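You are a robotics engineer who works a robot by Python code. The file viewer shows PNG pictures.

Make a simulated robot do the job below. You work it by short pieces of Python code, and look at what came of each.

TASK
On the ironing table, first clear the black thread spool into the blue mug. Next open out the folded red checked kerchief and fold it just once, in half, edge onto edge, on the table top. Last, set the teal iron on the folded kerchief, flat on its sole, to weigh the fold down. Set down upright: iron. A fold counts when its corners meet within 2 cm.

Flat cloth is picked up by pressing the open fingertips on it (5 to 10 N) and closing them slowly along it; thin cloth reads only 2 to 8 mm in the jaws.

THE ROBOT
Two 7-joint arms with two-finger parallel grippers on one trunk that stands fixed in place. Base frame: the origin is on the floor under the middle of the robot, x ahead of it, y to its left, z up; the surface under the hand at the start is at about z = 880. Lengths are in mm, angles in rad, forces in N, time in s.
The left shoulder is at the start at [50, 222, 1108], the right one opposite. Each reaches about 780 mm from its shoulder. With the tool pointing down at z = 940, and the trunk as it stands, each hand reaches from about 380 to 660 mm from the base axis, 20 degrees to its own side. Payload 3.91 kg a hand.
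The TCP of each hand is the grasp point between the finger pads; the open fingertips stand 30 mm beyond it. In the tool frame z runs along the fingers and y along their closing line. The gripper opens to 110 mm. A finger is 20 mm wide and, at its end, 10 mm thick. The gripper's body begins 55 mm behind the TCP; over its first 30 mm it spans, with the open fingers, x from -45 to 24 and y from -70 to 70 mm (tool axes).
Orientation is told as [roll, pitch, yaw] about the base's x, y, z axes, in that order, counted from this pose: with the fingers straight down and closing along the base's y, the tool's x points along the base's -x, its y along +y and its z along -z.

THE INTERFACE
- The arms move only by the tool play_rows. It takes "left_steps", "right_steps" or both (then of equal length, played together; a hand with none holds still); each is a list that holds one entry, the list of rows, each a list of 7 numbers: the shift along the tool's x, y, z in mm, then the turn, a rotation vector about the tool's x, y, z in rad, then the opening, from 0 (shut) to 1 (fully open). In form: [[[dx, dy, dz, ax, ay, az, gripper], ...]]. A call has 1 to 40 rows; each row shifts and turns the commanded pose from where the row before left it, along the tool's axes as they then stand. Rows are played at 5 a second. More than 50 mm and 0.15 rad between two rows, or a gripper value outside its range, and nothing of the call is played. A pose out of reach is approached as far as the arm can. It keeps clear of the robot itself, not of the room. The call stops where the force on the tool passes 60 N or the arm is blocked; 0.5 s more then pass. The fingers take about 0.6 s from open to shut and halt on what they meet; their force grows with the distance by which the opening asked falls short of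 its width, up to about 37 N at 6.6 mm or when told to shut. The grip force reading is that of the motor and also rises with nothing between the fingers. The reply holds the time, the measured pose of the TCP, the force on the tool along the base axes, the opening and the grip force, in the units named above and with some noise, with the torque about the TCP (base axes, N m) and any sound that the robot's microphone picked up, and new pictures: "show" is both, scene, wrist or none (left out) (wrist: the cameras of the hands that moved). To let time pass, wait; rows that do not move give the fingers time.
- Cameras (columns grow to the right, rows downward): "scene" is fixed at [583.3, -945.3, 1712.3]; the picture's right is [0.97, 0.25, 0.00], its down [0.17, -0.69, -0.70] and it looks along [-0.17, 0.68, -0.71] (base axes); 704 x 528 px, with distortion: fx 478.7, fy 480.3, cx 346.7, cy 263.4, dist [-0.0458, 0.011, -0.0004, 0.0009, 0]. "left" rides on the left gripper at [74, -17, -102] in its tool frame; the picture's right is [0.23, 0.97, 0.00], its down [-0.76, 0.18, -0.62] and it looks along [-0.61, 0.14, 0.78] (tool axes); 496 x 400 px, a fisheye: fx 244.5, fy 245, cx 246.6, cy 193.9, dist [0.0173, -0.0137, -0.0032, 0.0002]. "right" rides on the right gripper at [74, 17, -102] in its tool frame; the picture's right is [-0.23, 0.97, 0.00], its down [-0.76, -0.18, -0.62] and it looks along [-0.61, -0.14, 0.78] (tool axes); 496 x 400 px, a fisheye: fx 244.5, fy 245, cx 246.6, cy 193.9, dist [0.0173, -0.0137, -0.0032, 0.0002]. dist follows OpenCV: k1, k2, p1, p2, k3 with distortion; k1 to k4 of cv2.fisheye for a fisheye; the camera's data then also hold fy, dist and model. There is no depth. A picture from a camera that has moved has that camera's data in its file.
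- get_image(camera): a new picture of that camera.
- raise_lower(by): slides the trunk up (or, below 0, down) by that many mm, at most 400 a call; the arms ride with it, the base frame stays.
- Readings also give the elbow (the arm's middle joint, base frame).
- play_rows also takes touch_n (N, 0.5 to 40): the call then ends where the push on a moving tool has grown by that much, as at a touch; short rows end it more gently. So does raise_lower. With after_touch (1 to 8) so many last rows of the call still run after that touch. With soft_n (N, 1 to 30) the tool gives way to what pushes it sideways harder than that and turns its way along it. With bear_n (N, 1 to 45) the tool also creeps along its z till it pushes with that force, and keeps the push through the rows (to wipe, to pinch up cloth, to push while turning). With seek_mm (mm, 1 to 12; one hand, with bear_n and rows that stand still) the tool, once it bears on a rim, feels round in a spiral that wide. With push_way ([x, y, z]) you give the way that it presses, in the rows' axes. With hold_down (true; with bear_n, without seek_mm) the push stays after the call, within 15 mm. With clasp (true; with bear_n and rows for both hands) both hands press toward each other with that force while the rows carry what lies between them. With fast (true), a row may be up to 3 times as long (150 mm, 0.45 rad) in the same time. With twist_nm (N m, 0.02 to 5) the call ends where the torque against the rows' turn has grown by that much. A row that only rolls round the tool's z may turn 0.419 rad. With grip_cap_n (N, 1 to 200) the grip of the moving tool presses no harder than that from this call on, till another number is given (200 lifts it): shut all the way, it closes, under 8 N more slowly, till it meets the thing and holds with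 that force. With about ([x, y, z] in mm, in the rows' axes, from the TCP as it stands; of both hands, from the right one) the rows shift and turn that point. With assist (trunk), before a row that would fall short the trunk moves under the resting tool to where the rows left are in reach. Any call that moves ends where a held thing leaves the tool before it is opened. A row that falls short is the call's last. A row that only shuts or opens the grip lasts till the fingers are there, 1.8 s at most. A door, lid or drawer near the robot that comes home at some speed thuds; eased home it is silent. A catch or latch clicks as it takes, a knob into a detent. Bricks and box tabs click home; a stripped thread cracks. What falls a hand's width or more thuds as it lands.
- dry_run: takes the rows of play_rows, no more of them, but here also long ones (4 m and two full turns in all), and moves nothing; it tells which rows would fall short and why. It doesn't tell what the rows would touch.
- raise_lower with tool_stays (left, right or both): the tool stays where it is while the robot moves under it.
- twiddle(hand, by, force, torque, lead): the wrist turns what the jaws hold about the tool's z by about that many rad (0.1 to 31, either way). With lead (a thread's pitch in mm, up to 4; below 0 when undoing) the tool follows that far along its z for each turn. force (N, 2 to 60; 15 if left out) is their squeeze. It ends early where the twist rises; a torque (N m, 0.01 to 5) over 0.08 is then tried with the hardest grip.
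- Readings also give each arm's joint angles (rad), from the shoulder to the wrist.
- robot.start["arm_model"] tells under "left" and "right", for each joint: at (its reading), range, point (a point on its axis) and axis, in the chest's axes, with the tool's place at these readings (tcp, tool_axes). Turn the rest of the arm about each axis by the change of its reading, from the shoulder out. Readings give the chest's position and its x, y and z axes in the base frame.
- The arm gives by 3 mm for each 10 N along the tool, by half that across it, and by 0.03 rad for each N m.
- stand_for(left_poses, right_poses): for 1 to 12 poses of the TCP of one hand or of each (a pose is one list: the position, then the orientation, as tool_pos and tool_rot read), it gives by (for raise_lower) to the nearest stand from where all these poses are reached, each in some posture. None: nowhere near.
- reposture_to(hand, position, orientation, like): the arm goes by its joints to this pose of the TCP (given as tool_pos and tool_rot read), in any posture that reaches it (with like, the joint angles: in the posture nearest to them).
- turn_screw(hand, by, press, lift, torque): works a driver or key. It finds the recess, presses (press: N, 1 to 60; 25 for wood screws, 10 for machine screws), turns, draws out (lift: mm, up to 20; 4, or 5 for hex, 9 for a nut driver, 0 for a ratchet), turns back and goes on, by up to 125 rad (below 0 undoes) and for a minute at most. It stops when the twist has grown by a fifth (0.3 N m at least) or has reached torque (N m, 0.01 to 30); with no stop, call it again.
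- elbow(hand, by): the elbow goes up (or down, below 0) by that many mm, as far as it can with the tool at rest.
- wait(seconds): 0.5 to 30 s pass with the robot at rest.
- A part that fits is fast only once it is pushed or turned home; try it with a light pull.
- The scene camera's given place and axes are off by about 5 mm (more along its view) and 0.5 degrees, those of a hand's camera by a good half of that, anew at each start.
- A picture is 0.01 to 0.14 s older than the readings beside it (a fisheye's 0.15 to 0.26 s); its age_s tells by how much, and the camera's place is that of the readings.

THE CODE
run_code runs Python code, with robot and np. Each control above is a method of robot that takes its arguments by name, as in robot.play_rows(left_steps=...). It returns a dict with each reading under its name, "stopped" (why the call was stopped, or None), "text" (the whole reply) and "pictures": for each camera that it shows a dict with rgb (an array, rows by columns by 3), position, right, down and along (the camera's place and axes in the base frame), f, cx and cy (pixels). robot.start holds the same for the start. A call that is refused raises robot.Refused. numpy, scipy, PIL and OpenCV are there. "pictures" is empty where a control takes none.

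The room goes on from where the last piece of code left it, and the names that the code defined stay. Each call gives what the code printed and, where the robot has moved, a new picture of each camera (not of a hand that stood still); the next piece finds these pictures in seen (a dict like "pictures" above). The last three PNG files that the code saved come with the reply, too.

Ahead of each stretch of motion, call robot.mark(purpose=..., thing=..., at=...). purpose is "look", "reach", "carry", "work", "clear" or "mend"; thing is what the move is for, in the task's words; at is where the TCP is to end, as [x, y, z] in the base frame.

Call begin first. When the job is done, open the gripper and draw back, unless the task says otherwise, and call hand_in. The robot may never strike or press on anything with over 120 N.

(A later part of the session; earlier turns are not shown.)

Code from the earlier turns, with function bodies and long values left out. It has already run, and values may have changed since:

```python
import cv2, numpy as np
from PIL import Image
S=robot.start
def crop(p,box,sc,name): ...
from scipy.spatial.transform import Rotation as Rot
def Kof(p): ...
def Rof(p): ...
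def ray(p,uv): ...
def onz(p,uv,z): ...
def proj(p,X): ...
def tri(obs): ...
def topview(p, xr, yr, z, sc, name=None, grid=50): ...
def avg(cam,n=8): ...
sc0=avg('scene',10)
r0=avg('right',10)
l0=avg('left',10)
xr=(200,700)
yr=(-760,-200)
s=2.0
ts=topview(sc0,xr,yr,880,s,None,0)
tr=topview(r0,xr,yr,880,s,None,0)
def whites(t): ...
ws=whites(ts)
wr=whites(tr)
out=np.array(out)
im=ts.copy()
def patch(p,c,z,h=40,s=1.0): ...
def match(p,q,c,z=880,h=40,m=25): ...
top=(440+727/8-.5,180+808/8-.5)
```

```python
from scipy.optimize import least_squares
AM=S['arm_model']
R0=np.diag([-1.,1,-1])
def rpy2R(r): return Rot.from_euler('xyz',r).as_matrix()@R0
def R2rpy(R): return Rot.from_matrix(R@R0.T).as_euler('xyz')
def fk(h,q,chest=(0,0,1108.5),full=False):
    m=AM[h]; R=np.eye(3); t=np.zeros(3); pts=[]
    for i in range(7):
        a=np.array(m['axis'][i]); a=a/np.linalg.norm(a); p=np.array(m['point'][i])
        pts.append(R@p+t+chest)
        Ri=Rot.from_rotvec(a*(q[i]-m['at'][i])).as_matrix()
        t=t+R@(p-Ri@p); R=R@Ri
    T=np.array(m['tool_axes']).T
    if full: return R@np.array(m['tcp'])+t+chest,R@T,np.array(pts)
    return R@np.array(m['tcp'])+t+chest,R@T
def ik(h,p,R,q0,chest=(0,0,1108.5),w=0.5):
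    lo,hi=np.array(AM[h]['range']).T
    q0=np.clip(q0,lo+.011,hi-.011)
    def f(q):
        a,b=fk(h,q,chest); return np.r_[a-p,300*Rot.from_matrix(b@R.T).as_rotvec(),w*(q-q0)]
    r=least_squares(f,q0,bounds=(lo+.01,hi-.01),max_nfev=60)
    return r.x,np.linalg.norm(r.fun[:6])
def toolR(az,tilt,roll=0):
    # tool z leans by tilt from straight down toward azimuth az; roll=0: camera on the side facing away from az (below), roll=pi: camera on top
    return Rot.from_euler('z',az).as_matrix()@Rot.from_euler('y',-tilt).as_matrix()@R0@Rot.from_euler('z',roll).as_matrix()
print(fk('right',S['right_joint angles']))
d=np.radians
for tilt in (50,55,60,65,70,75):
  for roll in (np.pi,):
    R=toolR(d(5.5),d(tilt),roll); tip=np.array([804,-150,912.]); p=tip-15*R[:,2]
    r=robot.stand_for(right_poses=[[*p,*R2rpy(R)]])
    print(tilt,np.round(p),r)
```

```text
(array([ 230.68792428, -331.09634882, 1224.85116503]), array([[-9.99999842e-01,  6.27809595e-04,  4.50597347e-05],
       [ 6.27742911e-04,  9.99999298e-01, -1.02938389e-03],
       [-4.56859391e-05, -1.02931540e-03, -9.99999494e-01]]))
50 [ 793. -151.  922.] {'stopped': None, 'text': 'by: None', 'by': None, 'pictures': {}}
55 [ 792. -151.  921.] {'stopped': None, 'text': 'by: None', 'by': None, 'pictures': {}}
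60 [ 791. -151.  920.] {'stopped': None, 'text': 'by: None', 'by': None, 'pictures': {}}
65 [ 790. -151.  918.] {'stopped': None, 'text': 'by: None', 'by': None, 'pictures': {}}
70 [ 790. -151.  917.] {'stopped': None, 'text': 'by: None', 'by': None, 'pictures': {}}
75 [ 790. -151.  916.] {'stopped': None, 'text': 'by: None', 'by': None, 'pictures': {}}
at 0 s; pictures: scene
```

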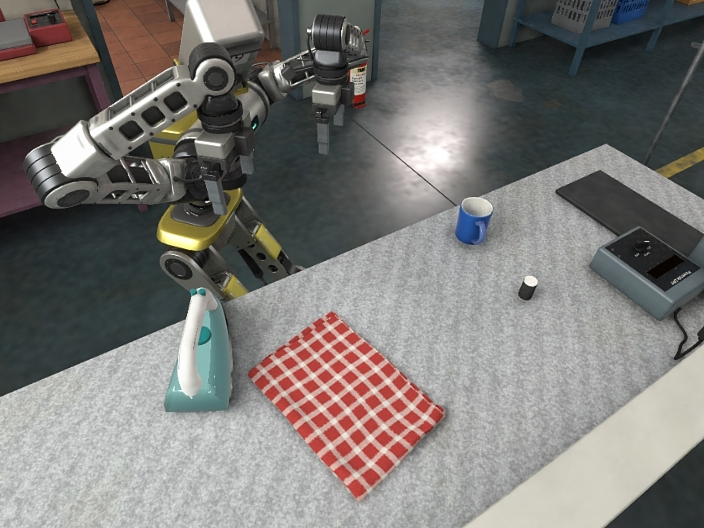

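```python
def sf(h,p,R):
    r=robot.stand_for(**{h+'_poses':[[*map(float,p),*map(float,R2rpy(R))]]}); return r['by']
# max wrist distance
for q4 in (0.035,0.1,0.2,0.3,0.4,0.5):
    q=list(S['right_joint angles']); q[3]=q4
    _,_,pts=fk('right',q,full=True); print(q4,np.linalg.norm(pts[5]-pts[1]))
for roll in (0,np.pi/2,-np.pi/2,np.pi):
  for tilt in (0,30,45,60,70,80):
    R=toolR(d(5.5),d(tilt),roll); res=[]
    for x in (600,640,680,720,750,770,790,805):
        res.append(sf('right',[x,-222+(x-50)*0.095,920],R))
    print(round(roll,2),tilt,res)
```

```text
0.035 586.1892367647639
0.1 586.8459478231265
0.2 586.6462933279213
0.3 584.9807221587848
0.4 581.8534007529673
0.5 577.2721522307154
0 0 [0.0, None, None, None, None, None, None, None]
0 30 [0.0, 0.0, 0.0, None, None, None, None, None]
0 45 [0.0, 0.0, 0.0, 0.0, None, None, None, None]
0 60 [0.0, 0.0, -100.0, -100.0, -100.0, None, None, None]
0 70 [0.0, 0.0, 0.0, -100.0, -100.0, -100.0, None, None]
0 80 [0.0, 0.0, 0.0, -100.0, -100.0, -100.0, None, None]
1.57 0 [0.0, None, None, None, None, None, None, None]
1.57 30 [0.0, 0.0, 0.0, None, None, None, None, None]
1.57 45 [0.0, 0.0, 0.0, 0.0, None, None, None, None]
1.57 60 [0.0, 0.0, -100.0, -100.0, -100.0, None, None, None]
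1.57 70 [0.0, 0.0, 0.0, -100.0, -100.0, -100.0, None, None]
1.57 80 [0.0, 0.0, 0.0, -100.0, -100.0, -100.0, None, None]
-1.57 0 [0.0, None, None, None, None, None, None, None]
-1.57 30 [0.0, 0.0, 0.0, None, None, None, None, None]
-1.57 45 [0.0, 0.0, 0.0, 0.0, None, None, None, None]
-1.57 60 [0.0, 0.0, -100.0, -100.0, -100.0, None, None, None]
-1.57 70 [0.0, 0.0, 0.0, -100.0, -100.0, -100.0, None, None]
-1.57 80 [0.0, 0.0, 0.0, -100.0, -100.0, -100.0, None, None]
3.14 0 [0.0, None, None, None, None, None, None, None]
3.14 30 [0.0, 0.0, 0.0, None, None, None, None, None]
3.14 45 [0.0, 0.0, 0.0, 0.0, None, None, None, None]
3.14 60 [0.0, 0.0, -100.0, -100.0, -100.0, None, None, None]
3.14 70 [0.0, 0.0, 0.0, -100.0, -100.0, -100.0, None, None]
3.14 80 [0.0, 0.0, 0.0, -100.0, -100.0, -100.0, None, None]
at 0 s; pictures: scene
```

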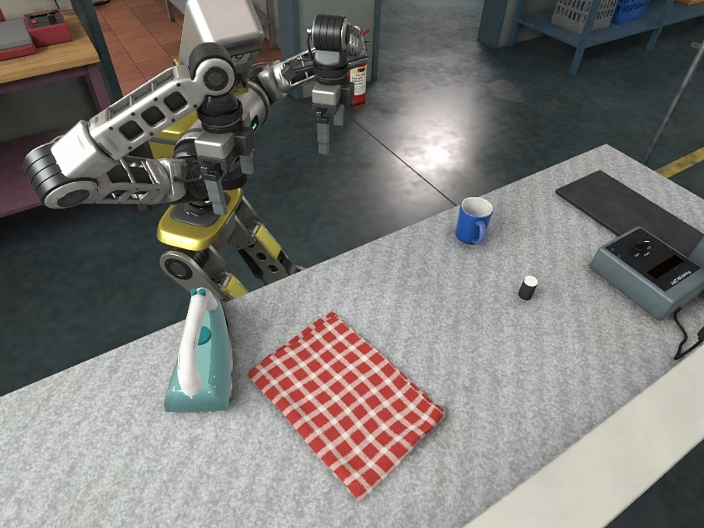

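```python
from scipy.interpolate import CubicSpline, PchipInterpolator
from scipy.spatial.transform import Slerp, RotationSpline
b1=tri([(sc0,(140+320/6-.5,270+128/6-.5)),(r0,(70+318/4-.5,237/4-.5))]); b2=tri([(sc0,(140+372/6-.5,270+128/6-.5)),(r0,(70+347/4-.5,276/4-.5))])
print('buttons',b1,b2)
last=S
cmd={h:[np.array(S[h+'_tool_pos'],float),rpy2R(S[h+'_tool_rot']),1.0] for h in ('left','right')}
def sync(r,hs=('left','right')):
    for h in hs:
        cmd[h][0]=np.array(r[h+'_tool_pos'],float); cmd[h][1]=rpy2R(r[h+'_tool_rot'])
def dense(start,wps,n=400):
    # smooth curve through waypoints (pos,R,grip[,weight]); returns samples over s in 0..1 and the effort along it
    W=[list(start)]+[list(w[:3]) for w in wps]
    for i in range(1,len(W)):
        for k in range(3):
            if W[i][k] is None: W[i][k]=W[i-1][k]
    L=[max(np.linalg.norm(np.array(W[i+1][0],float)-W[i][0]),300*Rot.from_matrix(W[i][1].T@W[i+1][1]).magnitude(),1.) for i in range(len(W)-1)]
    t=np.r_[0,np.cumsum(L)]/sum(L)
    Pp=np.array([w[0] for w in W],float)
    fp=PchipInterpolator(t,Pp); fr=Slerp(t,Rot.from_matrix(np.array([w[1] for w in W]))); G=[w[2] for w in W]
    return (lambda s:(fp(s),fr(np.clip(s,0,1)).as_matrix(),float(np.interp(s,t,G))))
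def ease(n,ramp=0.25):
    x=(np.arange(n)+.5)/n; v=np.minimum(1,np.minimum(x,1-x)/ramp)**0.8; return np.cumsum(v)/v.sum()
def torows(start,poses):
    p,R=np.array(start[0],float),start[1]; rows=[]
    for q,Q,g in poses:
        rows.append([*map(float,R.T@(q-p)),*map(float,Rot.from_matrix(R.T@Q).as_rotvec()),float(np.clip(g,0,1))]); p,R=q,Q
    return rows
def okrows(rows,v,w): 
    a=np.array(rows); return np.linalg.norm(a[:,:3],axis=1).max()<=v and np.linalg.norm(a[:,3:6],axis=1).max()<=w
def plan(wp,v=45,w=0.14,nmin=2,start=None,ramp=0.25):
    st={h:(start or cmd)[h] for h in wp}
    F={h:dense(st[h],wp[h]) for h in wp}
    for n in range(nmin,200):
        ss=ease(n,ramp); ps={h:[F[h](min(s,1)) for s in ss] for h in wp}
        if all(okrows(torows(st[h],ps[h]),v,w) for h in wp): return ps
def brief(r):
    o='t=%.1f stopped=%s'%(r['time'],r['stopped'])
    for h in ('left','right'):
        if h+'_tool_pos' in r: o+='\n %s pos %s rot %s F %s w %s gf %s elbow %s q %s'%(h,r[h+'_tool_pos'],r[h+'_tool_rot'],r[h+'_wrist_force'],r[h+'_width'],r[h+'_grip_force'],r[h+'_elbow'],np.round(r[h+'_joint angles'],2))
    print(o,'chest',r.get('chest position'))
def play(ps,quiet=False,**kw):
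    global last
    n=len(next(iter(ps.values())))
    for i in range(0,n,40):
        a={h+'_steps':[torows(cmd[h],ps[h][i:i+40])] for h in ps}
        r=robot.play_rows(**a,**kw); last=r
        for h in ps: cmd[h]=list(ps[h][min(i+40,n)-1])
        if r['stopped']:
            sync(r,ps.keys()); break
    if not quiet: brief(r)
    return r
def dry(ps,start=None):
    n=len(next(iter(ps.values()))); k=max(1,int(np.ceil(n/40)))
    idx=list(range(n-1,-1,-k))[::-1]
    r=robot.dry_run(**{h+'_steps':[torows((start or cmd)[h],[ps[h][i] for i in idx])] for h in ps}); print(len(idx),'rows:',r['text']); return r
def simik(h,poses,q,chest,pr=True):
    q=np.array(q,float); out=[]
    for p,R,g in poses:
        q,e=ik(h,p,R,q,chest); _,_,pts=fk(h,q,chest,True); out.append((q,e,pts[3]))
        if pr: print(np.round(p),np.round(q,2),round(e,1),np.round(pts[3]))
    return out
Rs=toolR(d(5.5),d(65),np.pi)
for sgn in (1,-1):
    mid=toolR(d(5.5),d(35),sgn*np.pi/2)
    ps=plan({'right':[([480,-300,1150],mid,.9),([720,-157,1050],Rs,.7)]})
    print(sgn,len(ps['right'])); dry(ps); simik('right',ps['right'][3::4],S['right_joint angles'],(0,0,1108.5))
```

```text
buttons (array([ 154.99346656, -436.31877451, 1031.09659487]), [np.float64(2.28650022233826), np.float64(2.2865002223383675)]) (array([ 170.36496642, -431.73962941, 1030.49484769]), [np.float64(1.9787108020459752), np.float64(1.9787108020459363)])
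1 30
30 rows: right hand would fall short: row 26, 27, 28, 29 (row 26: joint 1, 2 at its end (1 is at the shoulder); short by 6.0 mm and 0.017 rad; another posture of the arm reaches the last pose; with assist the robot looks for a place from which the rows are in reach)
[ 260. -330. 1217.] [ 0.29  2.19  0.4   1.88 -0.69  1.88 -2.44] 0.0 [  17. -460. 1285.]
[ 335. -325. 1196.] [ 0.18  2.23  0.34  1.85 -0.75  1.55 -2.11] 0.0 [  35. -454. 1295.]
[ 421. -311. 1170.] [ 0.02  2.34  0.27  1.85 -0.81  1.1  -1.64] 0.0 [  65. -432. 1320.]
[ 506. -293. 1141.] [-0.2   2.55  0.21  1.79 -0.78  0.66 -1.14] 0.0 [ 118. -384. 1350.]
[ 588. -256. 1109.] [-0.51  2.56  0.38  1.66 -1.01  0.4  -0.43] 0.0 [ 189. -381. 1319.]
[ 666. -202. 1076.] [-0.95  2.56  0.8   1.47 -1.9   0.45  0.75] 0.0 [ 266. -375. 1247.]
[ 712. -164. 1054.] [-1.14  2.56  1.    1.43 -2.3   0.55  1.3 ] 34.6 [ 288. -373. 1206.]
-1 32
32 rows: right hand would fall short: row 9, 10, 11, 12, 13, 14, 15, 16, 17, 18, 19, 20, 21, 22, 23, 24, 25, 26, 27, 28, 29, 30, 31 (row 9: joint 6, 7 at its end (1 is at the shoulder); short by 6.0 mm and 0.052 rad; another posture of the arm reaches the last pose; with assist the robot looks for a place from which the rows are in reach)
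[ 255. -330. 1218.] [ 0.25  2.18  0.49  1.91 -0.75  1.94 -2.72] 0.0 [  23. -461. 1285.]
[ 316. -326. 1202.] [-0.17  2.04  0.94  1.92 -1.04  1.92 -2.99] 0.0 [  87. -480. 1254.]
[ 393. -316. 1179.] [-1.1   2.09  1.92  2.12 -1.43  2.   -2.99] 83.4 [ 193. -472. 1188.]
[ 472. -302. 1153.] [-0.06  2.56 -0.05  2.25 -2.18  0.27 -2.99] 123.9 [  85. -388. 1354.]
[ 551. -275. 1124.] [-0.3   2.56  0.01  1.98 -2.78  0.09 -2.99] 101.6 [ 142. -387. 1340.]
[ 631. -226. 1091.] [-0.52  2.56  0.24  1.89 -2.85  0.28 -2.99] 170.0 [ 192. -383. 1316.]
[ 694. -178. 1062.] [-0.6   2.56  0.35  1.87 -2.85  0.35 -2.99] 297.9 [ 208. -381. 1306.]
[ 720. -157. 1050.] [-0.62  2.56  0.38  1.87 -2.85  0.36 -2.99] 354.5 [ 211. -381. 1303.]
at 0 s; pictures: scene
```

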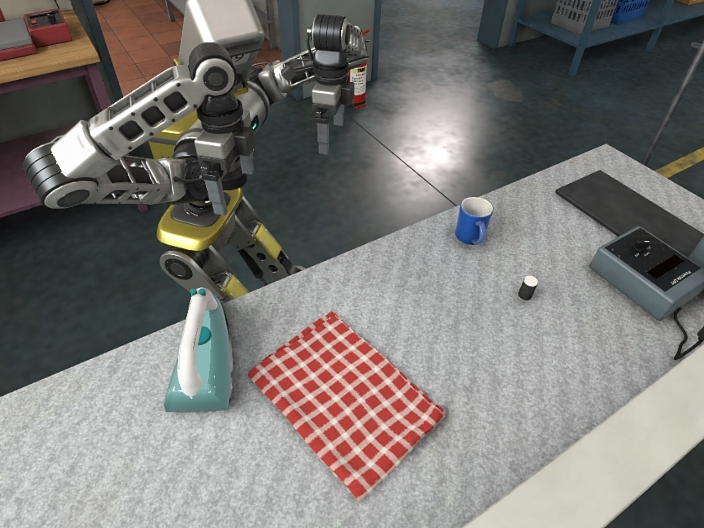

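```python
def segdist(a,b,c,e,n=12):
    A=a+np.linspace(0,1,n)[:,None]*(b-a); B=c+np.linspace(0,1,n)[:,None]*(e-c)
    return np.linalg.norm(A[:,None]-B[None],axis=2).min()
IRON=(np.array([160,-430,1012.]),np.array([215,-585,1000.]))
def links(h,q,chest):
    p,R,pts=fk(h,q,chest,True); return [(pts[1],pts[3]),(pts[3],pts[5]),(pts[5],p+30*R[:,2])],p,R
def evalj(h,qa,qb,chest,qo):
    o='left' if h=='right' else 'right'; Lo,_,_=links(o,qo,chest)
    pa=fk(h,qa,chest)[0]; pb=fk(h,qb,chest)[0]; ci=co=1e9; dev=0; zmin=1e9
    for s in np.linspace(0,1,21):
        L,p,R=links(h,qa+s*(qb-qa),chest)
        ci=min(ci,*[segdist(*l,*IRON) for l in L]); co=min(co,*[segdist(*l,*m) for l in L for m in Lo])
        dev=max(dev,segdist(p,p,pa,pb,30)); zmin=min(zmin,p[2])
    return np.round([ci,co,dev,zmin])
qa=np.array(S['right_joint angles']); ql=np.array(S['left_joint angles']); ch=np.array([0,0,1108.5])
rng=np.random.default_rng(0)
for p,tilt,roll in [((520,-330,1150),30,np.pi/2),((560,-330,1120),35,2.2),((600,-300,1120),45,np.pi),((520,-380,1150),30,np.pi),((650,-220,1100),55,np.pi)]:
    R=toolR(d(5),d(tilt),roll); print(p,tilt,roll)
    for q1 in (1.9,2.2,2.5):
      for q5 in (-1.5,1.5):
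        q0=np.array([q1,0.7,-1.8 ,1.4,q5*0.5,-0.5*np.sign(q5),0]); 
        lo,hi=np.array(AM['right']['range']).T
        best=None
        for k in range(4):
            q00=np.clip(q0+np.r_[0,0,rng.normal(size=5)*1.2],lo+.1,hi-.1)
            def f(q):
                a,b=fk('right',q,ch); return np.r_[a-p,300*Rot.from_matrix(b@R.T).as_rotvec(),100*(q[0]-q1)]
            r=least_squares(f,q00,bounds=(lo+.05,hi-.05),max_nfev=40)
            if r.cost<1 and r.x[1]<1.5 and (best is None or np.abs(r.x-qa).sum()<np.abs(best-qa).sum()): best=r.x
        if best is not None: print('  ',np.round(best,2),evalj('right',qa,best,ch,ql),np.round(fk('right',best,ch,True)[2][3]))
```

```text
(520, -330, 1150) 30 1.5707963267948966
   [ 1.9   1.02 -1.33  1.56 -1.63  1.62 -1.12] [ 110.  287.  118. 1116.] [ 211. -466. 1169.]
   [ 1.9   1.02 -1.33  1.56 -1.63  1.62 -1.12] [ 110.  287.  118. 1116.] [ 211. -466. 1169.]
   [ 2.2   1.03 -1.75  1.56 -1.48  1.46 -1.12] [ 120.  287.  110. 1111.] [ 190. -466. 1207.]
   [ 2.2   1.03 -1.75  1.56  1.66 -1.46  2.02] [ 120.  200.  248. 1150.] [ 190. -466. 1206.]
   [ 2.5   0.96 -2.19  1.56 -1.29  1.28 -1.15] [ 124.  287.   99. 1104.] [ 170. -456. 1250.]
   [ 2.5   0.96 -2.19  1.56  1.85 -1.28  1.99] [ 124.  206.  221. 1150.] [ 170. -456. 1250.]
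(560, -330, 1120) 35 2.2
   [ 1.9   1.01 -1.48  1.53 -1.67  1.4  -0.5 ] [ 108.  287.  119. 1093.] [ 215. -464. 1167.]
   [ 1.9   1.01 -1.48  1.53 -1.67  1.4  -0.5 ] [ 108.  287.  119. 1093.] [ 215. -464. 1167.]
   [ 2.2   0.99 -1.91  1.53 -1.5   1.23 -0.5 ] [ 117.  287.  109. 1086.] [ 198. -461. 1209.]
   [ 2.2   0.99 -1.91  1.53  1.64 -1.23  2.65] [ 117.  206.  229. 1120.] [ 198. -461. 1208.]
   [ 2.5   0.88 -2.38  1.53 -1.26  1.01 -0.54] [ 119.  287.   92. 1076.] [ 182. -442. 1261.]
   [ 2.5   0.88 -2.38  1.53 -1.26  1.01 -0.54] [ 119.  287.   92. 1076.] [ 182. -442. 1261.]
(600, -300, 1120) 45 3.141592653589793
   [ 1.9   0.95 -1.56  1.53 -1.78  1.17  0.54] [ 103.  281.  132. 1086.] [ 229. -453. 1170.]
   [ 1.9   0.95 -1.56  1.53 -1.78  1.17  0.54] [ 103.  281.  132. 1086.] [ 229. -453. 1170.]
   [ 2.2   0.91 -2.    1.53 -1.6   0.98  0.57] [ 112.  281.  119. 1078.] [ 214. -446. 1218.]
   [ 2.2   0.91 -2.    1.53 -1.6   0.98  0.57] [ 112.  281.  119. 1078.] [ 214. -446. 1218.]
   [ 2.5   0.75 -2.5   1.53 -1.3   0.72  0.53] [ 113.  279.   96. 1063.] [ 198. -416. 1280.]
   [ 2.5   0.75 -2.5   1.53 -1.3   0.72  0.53] [ 113.  279.   96. 1063.] [ 198. -416. 1280.]
(520, -380, 1150) 30 3.141592653589793
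   [ 1.9   1.09 -1.33  1.48 -1.63  1.62  0.31] [ 114.  287.  110. 1119.] [ 196. -477. 1164.]
   [ 1.9   1.09 -1.33  1.48 -1.63  1.62  0.31] [ 114.  287.  110. 1119.] [ 196. -477. 1164.]
   [ 2.2   1.09 -1.75  1.48 -1.47  1.48  0.3 ] [ 123.  287.  105. 1111.] [ 177. -477. 1197.]
   [ 2.2   1.09 -1.75  1.48 -1.47  1.48  0.3 ] [ 123.  287.  105. 1111.] [ 177. -477. 1197.]
   [ 2.5   1.03 -2.19  1.48 -1.29  1.31  0.27] [ 128.  287.   94. 1102.] [ 160. -469. 1236.]
   [ 2.5   1.03 -2.19  1.48 -1.29  1.31  0.27] [ 128.  287.   94. 1102.] [ 160. -469. 1236.]
(650, -220, 1100) 55 3.141592653589793
   [ 1.9   0.75 -1.73  1.5   1.14 -0.92 -2.29] [  90.  213.  190. 1100.] [ 269. -411. 1180.]
   [ 1.9   0.75 -1.73  1.5   1.14 -0.92 -2.29] [  90.  213.  190. 1100.] [ 269. -411. 1180.]
   [ 2.2   0.66 -2.2   1.5   1.32 -0.68 -2.17] [  98.  215.  152. 1100.] [ 255. -391. 1244.]
   [ 2.2   0.66 -2.2   1.5   1.32 -0.68 -2.17] [  98.  215.  152. 1100.] [ 255. -391. 1244.]
at 0 s; pictures: none, as the robot has not moved
```

```python
robot.mark(purpose='reach',thing='black thread spool',at=[792,-151,918])
R=toolR(d(5),d(45),np.pi)
r=robot.reposture_to(hand='right',position=[600,-300,1120],orientation=list(map(float,R2rpy(R))),like=[2.2,0.91,-2.0,1.53,-1.6,0.98,0.57])
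last=r; print(r['text']); sync(r)
for tilt,x in ((60,785),(65,790),(65,800),(70,800)):
    Rs=toolR(d(5.5),d(tilt),np.pi)
    ps=plan({'right':[([730,-165,975],Rs,.7),([x,-151,920],Rs,.7)]}); print(tilt,x); dry(ps)
```

```text
time: 4.4
left_tool_pos: [334.0, -63.3, 1191.3]
left_tool_rot: [0.001, -0.001, 0.002]
left_wrist_force: [-0.1, 0.0, -1.5]
left_ft_torque: [0.01, -0.02, 0.01]
left_width: 110.2
left_grip_force: 0.1
left_joint angles: [2.058, -0.035, -1.19, 1.312, -1.148, 2.007, -1.604]
left_elbow: [312.9, 194.7, 1253.8]
right_tool_pos: [599.5, -299.2, 1120.9]
right_tool_rot: [-0.004, 0.781, -3.061]
right_wrist_force: [0.3, -1.2, -0.5]
right_ft_torque: [0.0, 0.0, 0.05]
right_width: 110.2
right_grip_force: 0.1
right_joint angles: [2.159, 0.92, -1.93, 1.525, -1.621, 1.018, 0.567]
right_elbow: [217.2, -446.2, 1206.4]
trunk travel left (down, up): [-350.0, 132.0]
chest position: [0.3, 0.4, 1107.4]
chest axes: [[1.0, 0.0, 0.0], [0.0, 1.0, 0.0], [0.0, 0.0, 1.0]]
60 785
10 rows: every row is in reach
65 790
10 rows: every row is in reach
65 800
10 rows: right hand would fall short: row 10 (row 10: the arm is stretched; short by 8.0 mm and 0.0 rad; the last pose is in reach with the trunk moved by -50.0 mm; with assist the robot looks for a place from which the rows are in reach)
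70 800
10 rows: every row is in reach
at 4 s; pictures: scene, right
```

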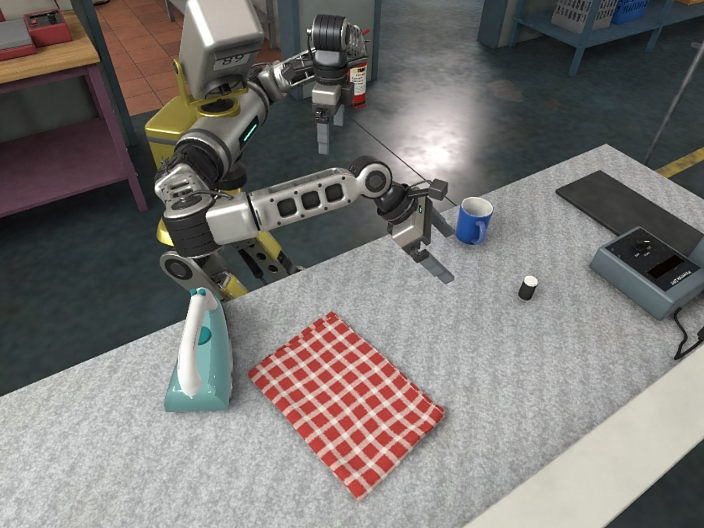

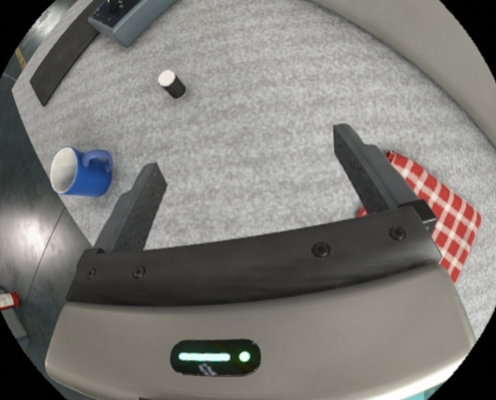

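```python
r1=avg('right',8); sc1=avg('scene',6)
def toolpose(r,h): return np.array(r[h+'_tool_pos'],float),rpy2R(r[h+'_tool_rot'])
views={'sc0':('scene',sc0,None),'r0':('right',r0,toolpose(S,'right')),'l0':('left',l0,toolpose(S,'left')),'r1':('right',r1,toolpose(last,'right'))}
def match2(p,q,c,z=880,h=35,m=25):
    a=patch(p,c,z,h); b=patch(q,c,z,h+m)
    r=cv2.matchTemplate(b,a,cv2.TM_CCOEFF_NORMED); i,j=np.unravel_index(r.argmax(),r.shape)
    if not(0<i<r.shape[0]-1 and 0<j<r.shape[1]-1): return 0,None,None
    di=.5*(r[i-1,j]-r[i+1,j])/(r[i-1,j]-2*r[i,j]+r[i+1,j]); dj=.5*(r[i,j-1]-r[i,j+1])/(r[i,j-1]-2*r[i,j]+r[i,j+1])
    return r.max(),proj(p,[*c,z]),proj(q,[c[0]-(i+di-m),c[1]-(j+dj-m),z])
def felt(p,c,h=40):
    t=topview(p,(c[0]-h,c[0]+h),(c[1]-h,c[1]+h),880,0.5,None,0).astype(int)
    return t.min()>85 and np.abs(t[...,0]-t[...,2]).max()<30
M=[]
def addmatches(a,b,step=50):
    n=0
    for x in range(100,1000,step):
        for y in range(-800,300,step):
            if not 540<x-y<1300: continue
            c=np.array([x,y])
            if felt(views[a][1],c) and felt(views[b][1],c,50):
                s_,ua,ub=match2(views[a][1],views[b][1],c)
                if s_>0.72: M.append((a,b,ua,ub)); n+=1
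    print(a,b,n)
for k in ('r0','l0','r1'): addmatches('sc0',k)
crop(r1,(30,40,230,220),6,'a.png'); crop(r1,(320,110,496,300),6,'b.png')
```

```text
sc0 r0 16
sc0 l0 15
sc0 r1 49
at 4 s; pictures: a.png, b.png
```

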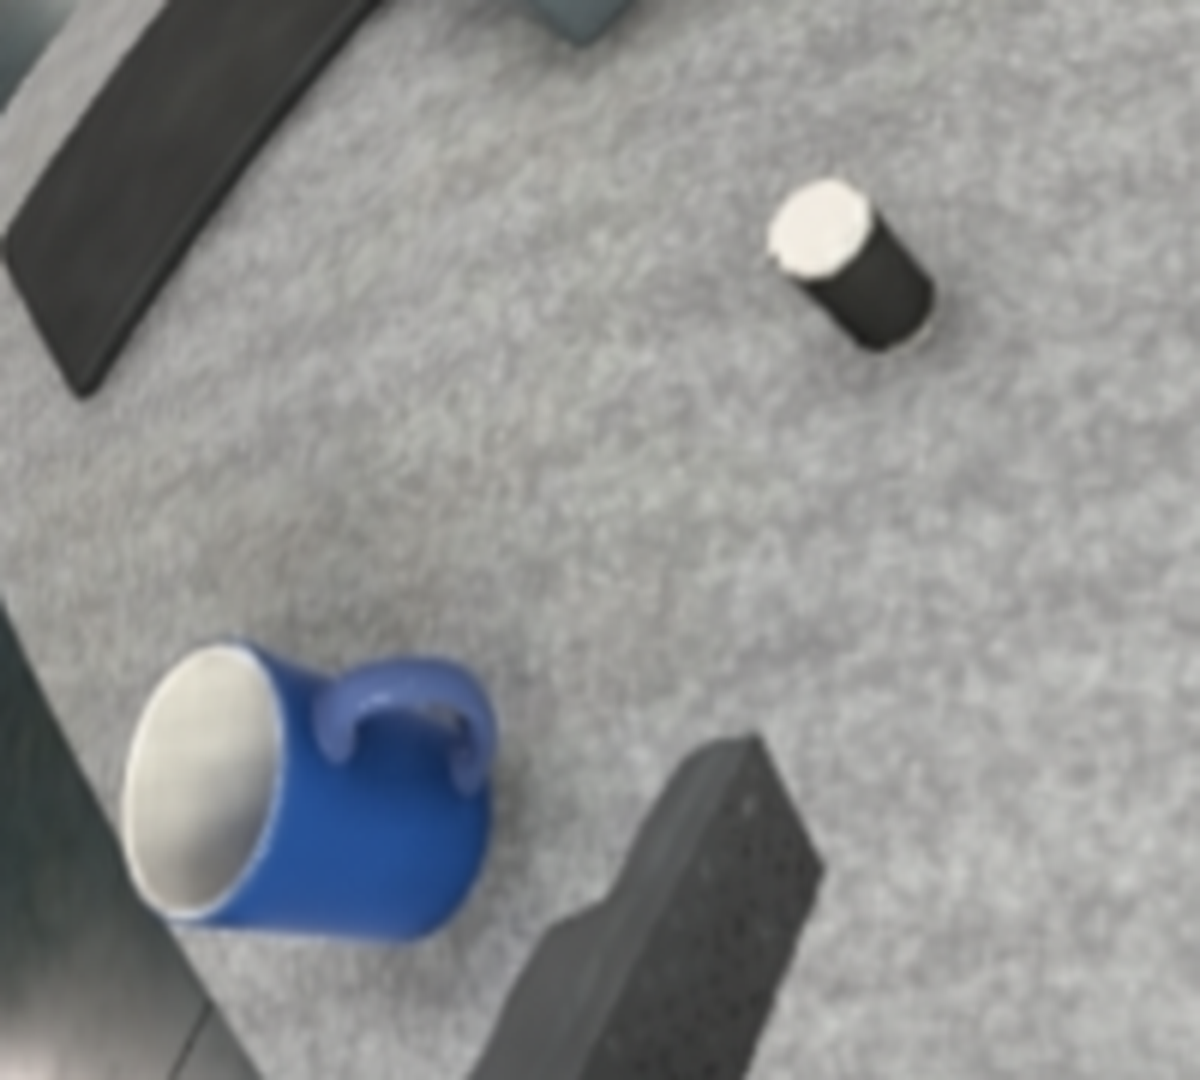

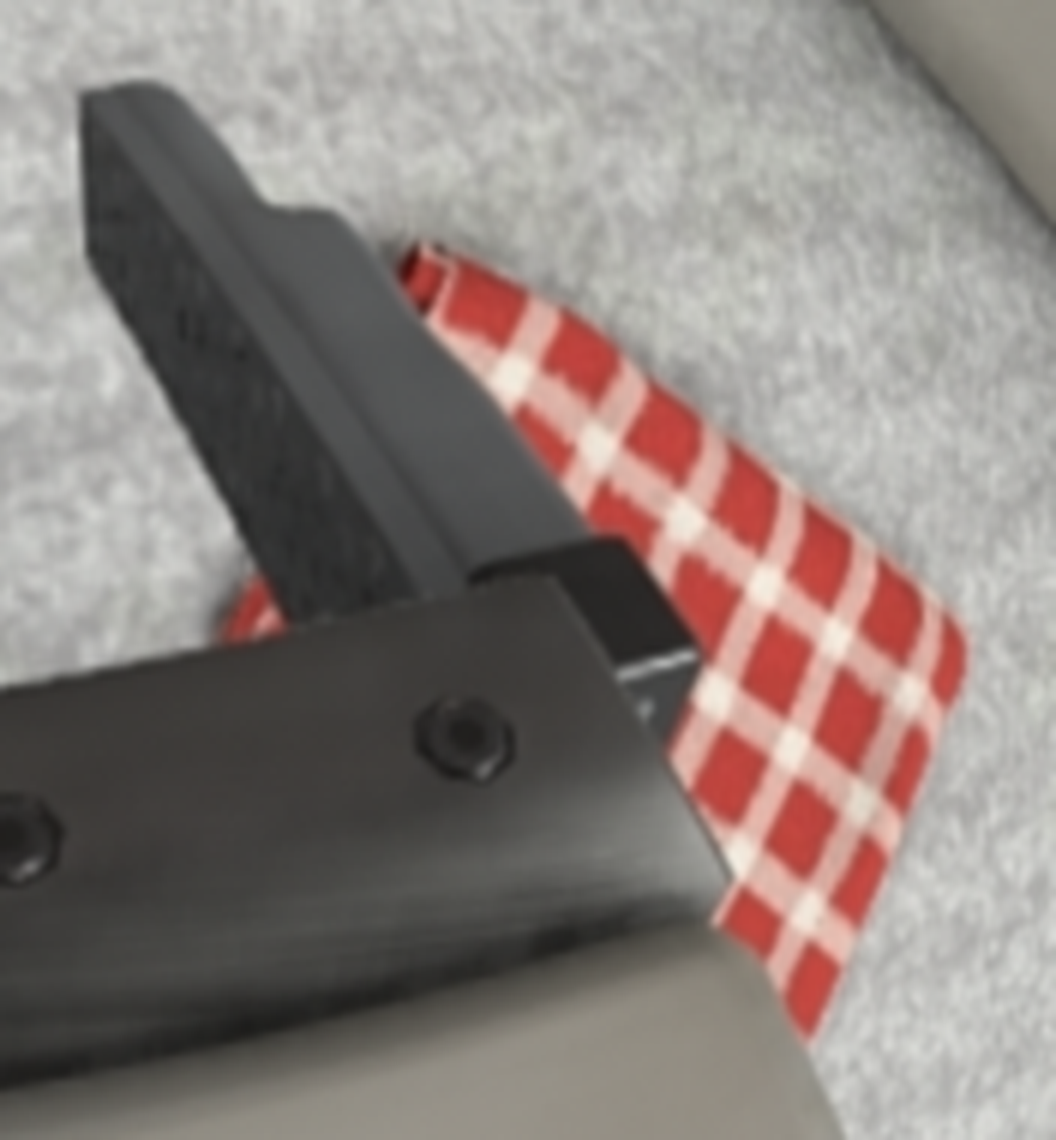

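```python
CAL={'scene':np.zeros(6),'right':np.zeros(6),'left':np.zeros(6)}
def corr(cam,p,c=None,extra=None):
    c=(CAL[cam] if c is None else c).copy()
    if extra is not None: c=c+extra
    q=dict(p); Rm=Rof(p)  # offsets in the camera's own axes
    q['position']=np.array(p['position'])+Rm.T@c[:3]
    Rn=Rot.from_rotvec(c[3:]).as_matrix().T@Rm
    q['right'],q['down'],q['along']=Rn; return q
ZT=880.; zprior=(880,5)
def bundle():
    global ZT
    ks=[k for k in views if views[k][0]!='scene']
    groups={}
    for a,b,ua,ub in M: groups.setdefault((a,b),[]).append((ua,ub))
    groups={k:(np.array([x[0] for x in v]),np.array([x[1] for x in v])) for k,v in groups.items()}
    def f(x):
        c={'scene':x[0:6],'right':x[6:12],'left':x[12:18]}; z=x[18]; ex={k:x[19+6*i:25+6*i] for i,k in enumerate(ks)}
        cams={k:corr(v[0],v[1],c[v[0]],ex.get(k)) for k,v in views.items()}
        res=[]
        for (a,b),(ua,ub) in groups.items():
            res.append(((onz(cams[a],ua,z)-onz(cams[b],ub,z)).reshape(-1,3)[:,:2]/0.8).ravel())
        res+= [x[0:3]/np.array([4,4,7]),x[3:6]/.007,x[6:9]/2.5,x[9:12]/.004,x[12:15]/2.5,x[15:18]/.004,[(z-zprior[0])/zprior[1]]]
        for k in ks: res+=[ex[k][:3]/.6,ex[k][3:]/.002]
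        return np.concatenate(res)
    x0=np.zeros(19+6*len(ks)); x0[18]=880
    r=least_squares(f,x0,loss='soft_l1',f_scale=2,x_scale='jac')
    x=r.x; CAL['scene'],CAL['right'],CAL['left']=x[0:6],x[6:12],x[12:18]; ZT=x[18]
    cov=np.linalg.inv(r.jac.T@r.jac)
    print('rms',np.sqrt(np.mean(r.fun**2)),'ZT',ZT,'+-',np.sqrt(cov[18,18])); print({k:np.round(v,4) for k,v in CAL.items()})
bundle()
sc=corr('scene',sc0); rr=corr('right',r1)
print('spool top',tri([(sc,(440+727/8-.5,180+808/8-.5)),(rr,(30+820/6-.5,40+228/6-.5))]))
print('mug rim',tri([(sc,(440+299/8-.5,180+215/8-.5)),(rr,(30+203/6-.5,40+781/6-.5))]))
```

```text
rms 0.2979955569915242 ZT 881.6701266547612 +- 2.2695229685391243
{'scene': array([-5.5673e+00,  4.5720e-01,  2.6697e+00, -4.4000e-03,  1.4300e-02,
       -8.0000e-04]), 'right': array([ 2.0496e+00,  7.6400e-01,  2.8589e+00, -3.1000e-03,  3.8000e-03,
        1.0000e-04]), 'left': array([-3.3050e-01, -1.0700e-02, -1.8359e+00, -2.0000e-04,  4.0000e-04,
       -3.8000e-03])}
spool top (array([ 812.97806265, -158.27228637,  934.69414239]), [np.float64(0.13442891769767323), np.float64(0.13442891769731333)])
mug rim (array([679.02388779,  27.45562194, 969.97645904]), [np.float64(0.8866300765821805), np.float64(0.8866300765819497)])
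at 4 s; pictures: none, as the robot has not moved
```

```python
def overlay(p,curves,box,s,name=None):
    im=np.array(Image.fromarray(p['rgb']).crop(box).resize(((box[2]-box[0])*s,(box[3]-box[1])*s),Image.LANCZOS))
    for c in curves:
        uv=(proj(p,c).reshape(-1,2)+.5-box[:2])*s
        if len(uv)==1: cv2.circle(im,tuple(np.round(uv[0]).astype(int)),3,(0,255,0),-1)
        else: cv2.polylines(im,[np.round(uv).astype(np.int32)],False,(0,255,0),1,cv2.LINE_AA)
    if name: Image.fromarray(im).save(name)
    return im
def circ(c,r,z): a=np.linspace(0,2*np.pi,50); return np.c_[c[0]+r*np.cos(a),c[1]+r*np.sin(a),np.full(50,z)]
SP=np.array([813,-158.3]); MG=np.array([679,27.5])
cs=[circ(SP,16,934.7),circ(SP,16,881.7),circ(MG,41,970),circ(MG,41,881.7)]
overlay(sc,cs,(440,180,560,310),7,'a.png'); overlay(rr,cs,(30,40,230,220),5,'b.png')
az=np.arctan2(SP[1]+222,SP[0]-50); print(np.degrees(az))
for tilt,back in ((66,14),(68,14),(70,12),(70,8),(72,8)):
    Rs=toolR(az,d(tilt),np.pi); g=np.array([*SP,915])-back*Rs[:,2]
    ps=plan({'right':[(g-70*Rs[:,2]+[0,0,15],Rs,.7),(g,Rs,.7)]}); print(tilt,np.round(g)); dry(ps)
```

```text
4.772341983653472
66 [ 800. -159.  921.]
11 rows: right hand would fall short: row 11 (row 11: the arm is stretched; short by 5.0 mm and 0.0 rad; the last pose is in reach with the trunk moved by -50.0 mm; with assist the robot looks for a place from which the rows are in reach)
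68 [ 800. -159.  920.]
11 rows: every row is in reach
70 [ 802. -159.  919.]
11 rows: right hand would fall short: row 11 (row 11: the arm is stretched; short by 5.0 mm and 0.0 rad; the last pose is in reach with the trunk moved by -50.0 mm; with assist the robot looks for a place from which the rows are in reach)
70 [ 806. -159.  918.]
11 rows: right hand would fall short: row 11 (row 11: the arm is stretched; short by 8.0 mm and 0.0 rad; the last pose is in reach with the trunk moved by -50.0 mm; with assist the robot looks for a place from which the rows are in reach)
72 [ 805. -159.  917.]
11 rows: right hand would fall short: row 8 (row 8: joint 5 at its end (1 is at the shoulder); short by 6.0 mm and 0.017 rad; the last pose is in reach with the trunk moved by -50.0 mm; with assist the robot looks for a place from which the rows are in reach)
at 4 s; pictures: scene, a.png, b.png
```

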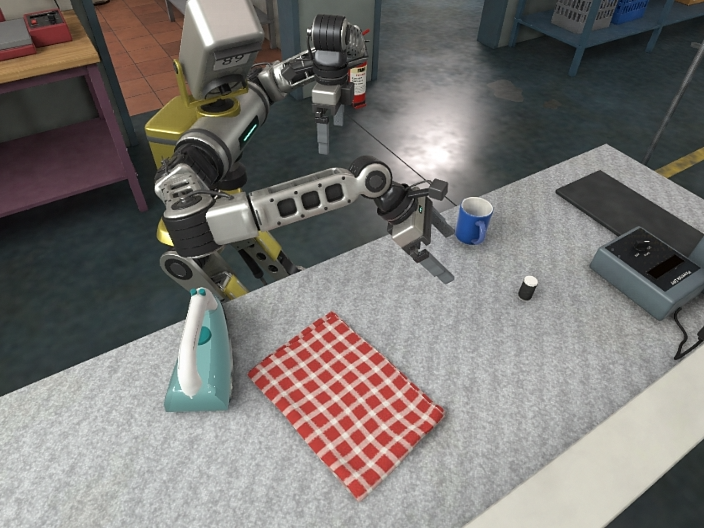

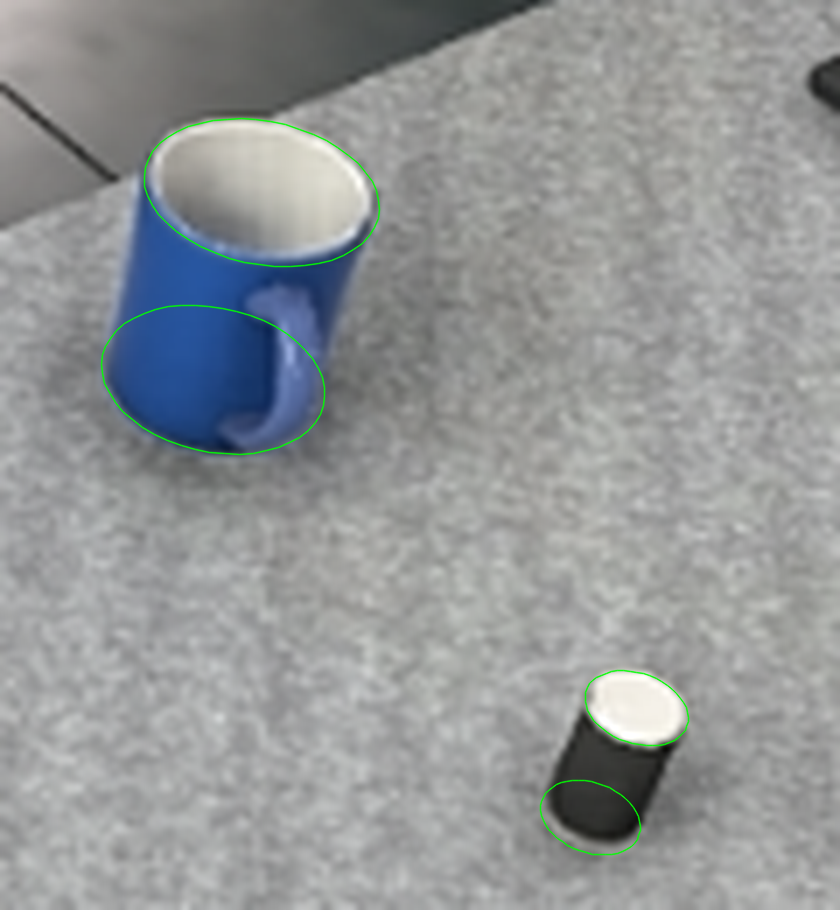

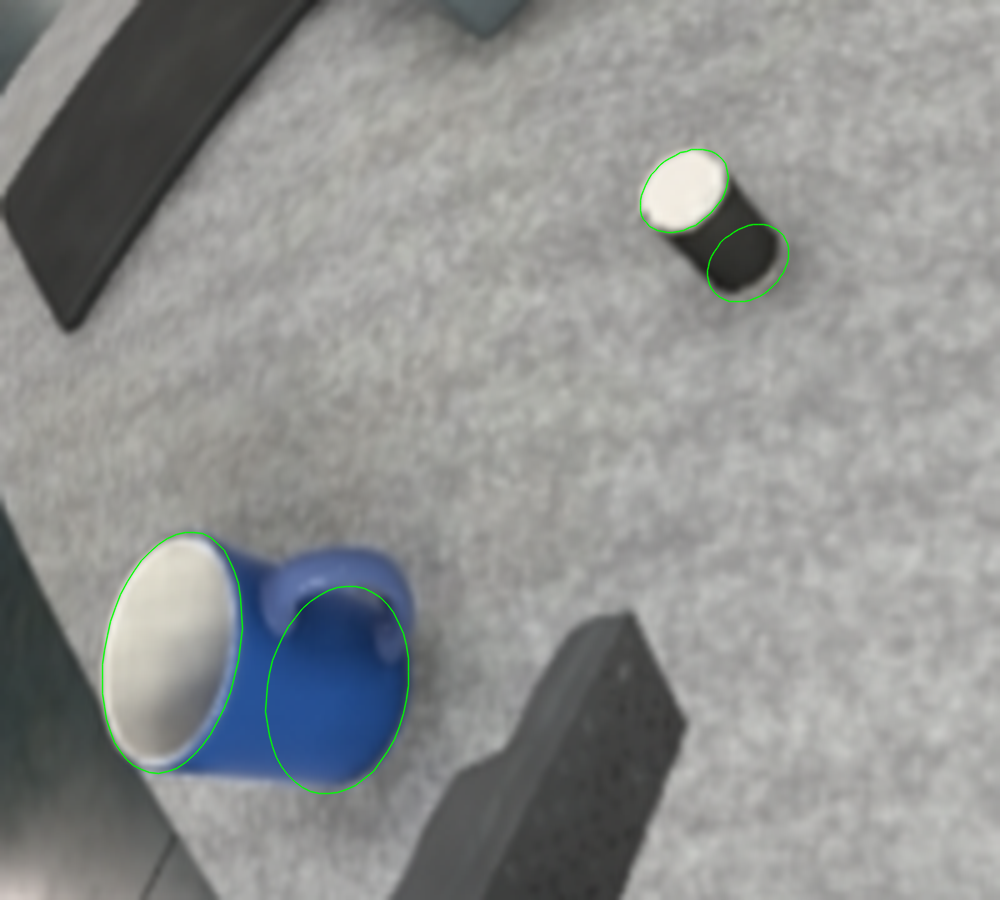

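```python
Rs=toolR(az,d(68),np.pi); g=np.array([*SP,918.5])-14*Rs[:,2]
ps=plan({'right':[(g-65*Rs[:,2]+[0,-4,22],toolR(az,d(66),np.pi),.7),(g,Rs,.62)]},v=38)
r=dry(ps)
if 'every row' in r['text']:
    robot.mark(purpose='reach',thing='black thread spool',at=list(map(float,g)))
    play(ps)
```

```text
12 rows: every row is in reach
t=7.3 stopped=None
 left pos [334.1, -63.3, 1191.3] rot [0.001, -0.001, 0.002] F [-0.9, -0.5, -0.2] w 110.2 gf 0.0 elbow [308.7, 191.7, 1255.7] q [ 2.05 -0.03 -1.19  1.32 -1.15  2.   -1.6 ]
 right pos [797.7, -159.8, 927.6] rot [0.002, 1.191, -3.05] F [0.7, -0.3, 0.4] w 68.3 gf 0.1 elbow [345.2, -218.6, 1059.6] q [ 1.44  0.06 -1.97  0.31 -2.    0.19  0.83] chest [-0.4, -0.1, 1110.2]
at 7 s; pictures: scene, right
```

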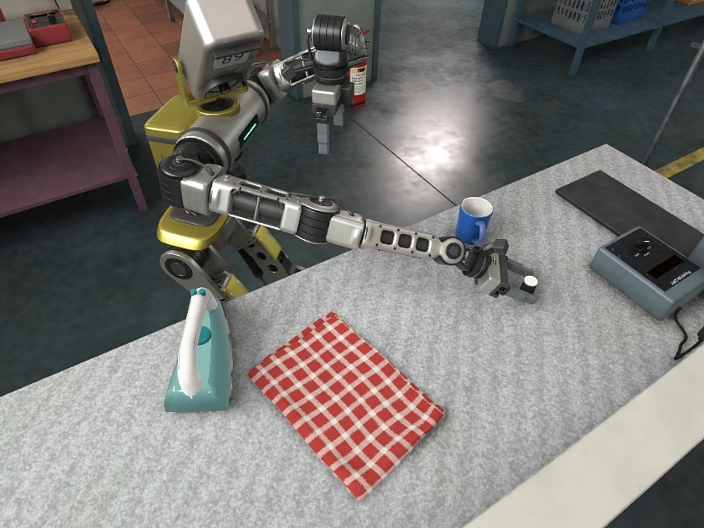

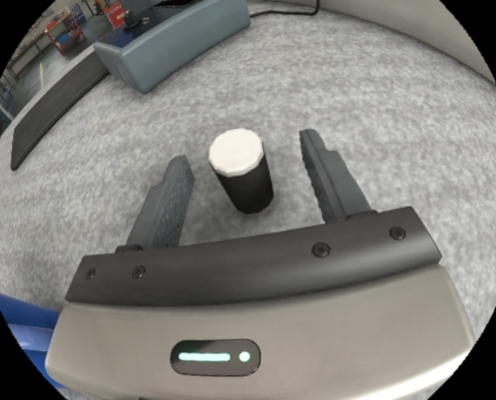

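```python
r2=avg('right',5); views['r2']=('right',r2,toolpose(last,'right'))
rr2=corr('right',r2); tp,tR=toolpose(last,'right'); w=last['right_width']/2
def tool2w(pts,p,R): return np.array(pts,float)@R.T+p
pads=[tool2w([[10,s*w,-20],[10,s*w,30],[-10,s*w,30],[-10,s*w,-20]],tp,tR) for s in (1,-1)]
overlay(rr2,[circ(SP,16,934.7),circ(SP,16,881.7)]+pads,(130,100,370,260),5,'a.png')
X,res=tri([(sc,(440+727/8-.5,180+808/8-.5)),(rr,(30+820/6-.5,40+228/6-.5)),(rr2,(236.5,152))]); print(X,res, tR.T@(X-tp))
```

```text
[ 812.85954871 -157.66226505  933.13571138] [np.float64(0.9431563702197473), np.float64(0.939460602592964), np.float64(1.7401755902828286)] [10.81028728 -0.76650925 12.14808959]
at 7 s; pictures: a.png
```

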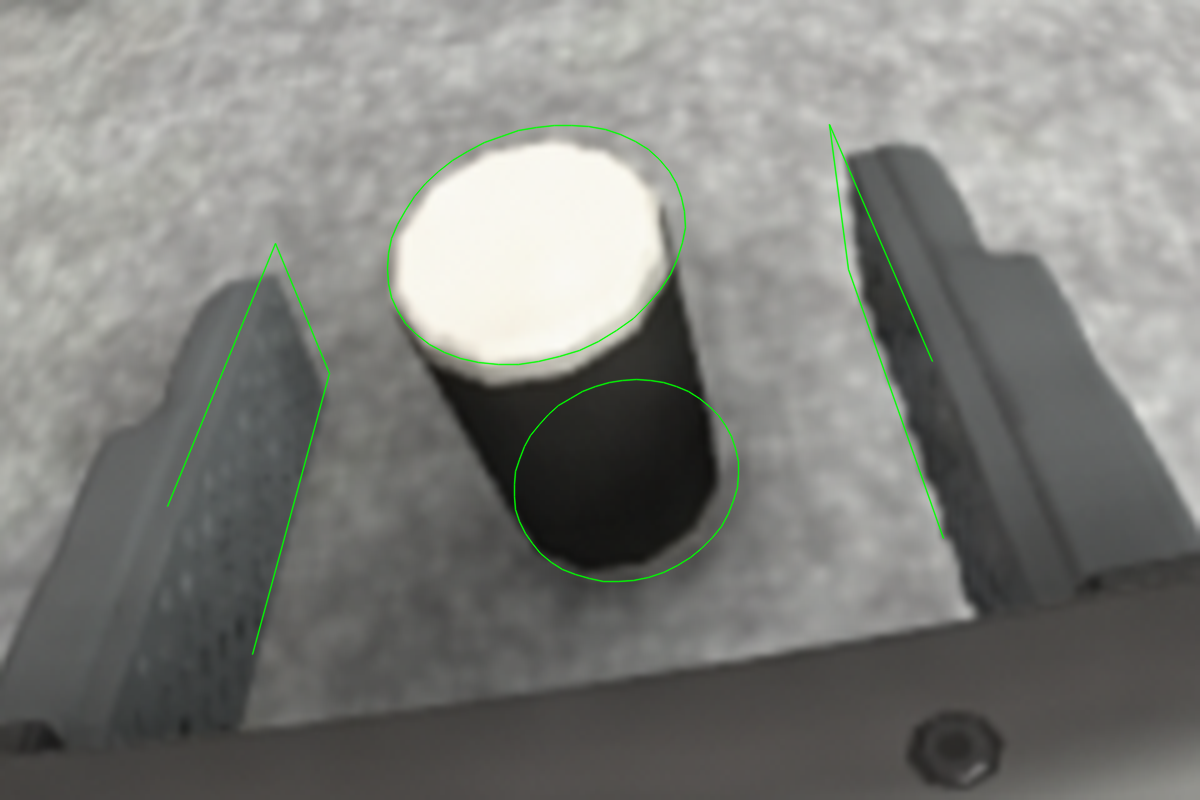

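```python
def hold(h,g,n=1): return {h:[(cmd[h][0].copy(),cmd[h][1],g)]*n}
r=play(hold('right',0.0,1),grip_cap_n=18)
print(r['text'])
tp,tR=toolpose(r,'right')
spc=tR.T@(np.array([812.9,-158,933.5-26.5])-tp); spa=tR.T@np.array([0,0,1.]); print('spool centre, axis in tool',spc,spa)
azm=np.arctan2(MG[1]+222,MG[0]-50)
for tilt in (30,32,34):
    Rm=toolR(azm,d(tilt),np.pi); e=np.array([np.cos(azm),np.sin(azm),0])
    c=np.array([*MG,955.])-2*e; pm=c-Rm@spc
    ps=plan({'right':[(tp+[-22,0,50],toolR(az,d(63),np.pi),0),(pm+[12,-45,78],toolR(azm-.05,d(tilt+8),np.pi),0),(pm+[0,0,55],Rm,0),(pm,Rm,0)]},v=35)
    print(tilt,np.round(pm),np.round(Rm@spa,2)); dry(ps)
```

```text
t=9.2 stopped=None
 left pos [334.0, -63.3, 1191.3] rot [0.001, -0.001, 0.002] F [0.2, -0.1, 0.4] w 110.2 gf 0.0 elbow [308.7, 191.7, 1255.7] q [ 2.05 -0.03 -1.19  1.32 -1.15  2.   -1.6 ]
 right pos [797.9, -159.6, 927.4] rot [0.004, 1.191, -3.048] F [-0.6, 0.4, 0.1] w 28.7 gf 16.0 elbow [345.2, -218.6, 1059.6] q [ 1.44  0.06 -1.97  0.31 -2.    0.19  0.83] chest [-0.5, -0.1, 1110.2]
time: 9.2
left_tool_pos: [334.0, -63.3, 1191.3]
left_tool_rot: [0.001, -0.001, 0.002]
left_wrist_force: [0.2, -0.1, 0.4]
left_mean force: [-0.08, -0.02, 0.05]
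left_ft_torque: [-0.01, -0.01, -0.02]
left_width: 110.2
left_grip_force: 0.0
left_joint angles: [2.053, -0.033, -1.192, 1.323, -1.15, 2.002, -1.6]
left_elbow: [308.7, 191.7, 1255.7]
right_tool_pos: [797.9, -159.6, 927.4]
right_tool_rot: [0.004, 1.191, -3.048]
right_wrist_force: [-0.6, 0.4, 0.1]
right_mean force: [-0.02, 0.0, 0.13]
right_ft_torque: [0.01, -0.02, -0.02]
right_width: 28.7
right_grip_force: 16.0
right_joint angles: [1.436, 0.059, -1.974, 0.309, -2.002, 0.188, 0.829]
right_elbow: [345.2, -218.6, 1059.6]
right joints allow a turn about the tool's z of: [2.443, -4.014]
trunk travel left (down, up): [-350.0, 132.0]
chest position: [-0.5, -0.1, 1110.2]
chest axes: [[1.0, 0.0, 0.0], [0.0, 1.0, 0.0], [0.0, 0.0, 1.0]]
spool centre, axis in tool [-13.35423233  -0.27744227  21.57098757] [ 0.92874016  0.00148292 -0.37072835]
30 [678.  27. 980.] [0.58 0.23 0.79]
16 rows: right hand would fall short: row 12 (row 12: the arm would meet the other arm; short by 25.0 mm and 0.07 rad; another posture of the arm reaches the last pose; with assist the robot looks for a place from which the rows are in reach)
32 [677.  26. 980.] [0.55 0.22 0.81]
16 rows: every row is in reach
34 [676.  26. 980.] [0.52 0.21 0.83]
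16 rows: every row is in reach
at 9 s; pictures: scene, right
```

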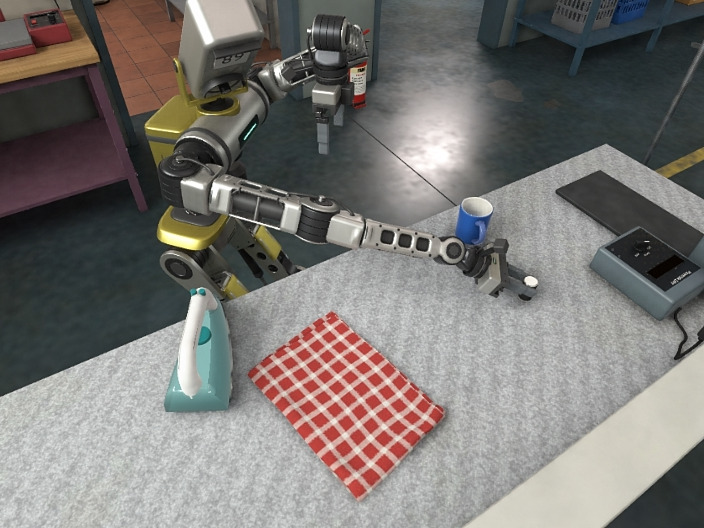

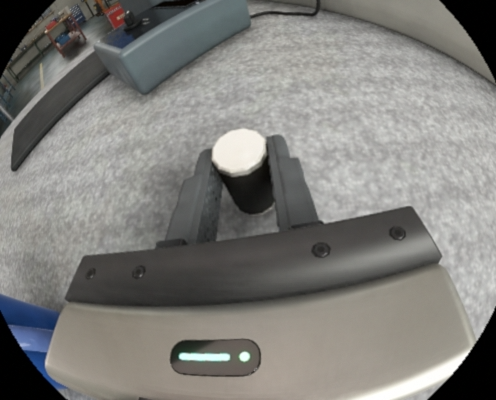

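```python
tilt=31
Rm=toolR(azm,d(tilt),np.pi); c=np.array([*MG,955.])-1*e; pm=c-Rm@spc
wpR=[(tp+[-22,0,50],toolR(az,d(63),np.pi),0),(pm+[14,-50,72],toolR(azm-.05,d(tilt+8),np.pi),0),(pm+[0,0,55],Rm,0)]
wpL=[([350,90,1185],toolR(d(-20),d(12),0),1.0)]
ps=plan({'right':wpR,'left':wpL},v=32)
r=dry(ps)
if 'every row' in r['text']:
    robot.mark(purpose='carry',thing='black thread spool',at=list(map(float,pm)))
    play(ps)
```

```text
14 rows: every row is in reach
t=12.5 stopped=None
 left pos [352.3, 88.9, 1184.7] rot [-0.005, -0.21, -0.35] F [0.1, 0.0, -0.1] w 110.2 gf 0.1 elbow [260.2, 365.8, 1266.7] q [ 2.19  0.57 -1.38  1.82 -1.08  1.79 -2.12]
 right pos [676.3, 25.8, 1035.7] rot [0.0, 0.545, -2.757] F [-0.1, -0.7, -0.8] w 28.7 gf 16.0 elbow [331.6, -152.6, 1165.9] q [ 1.78 -0.17 -1.78  0.42 -1.37  1.13  0.22] chest [0.7, -0.0, 1107.3]
at 12 s; pictures: scene, right, left
```

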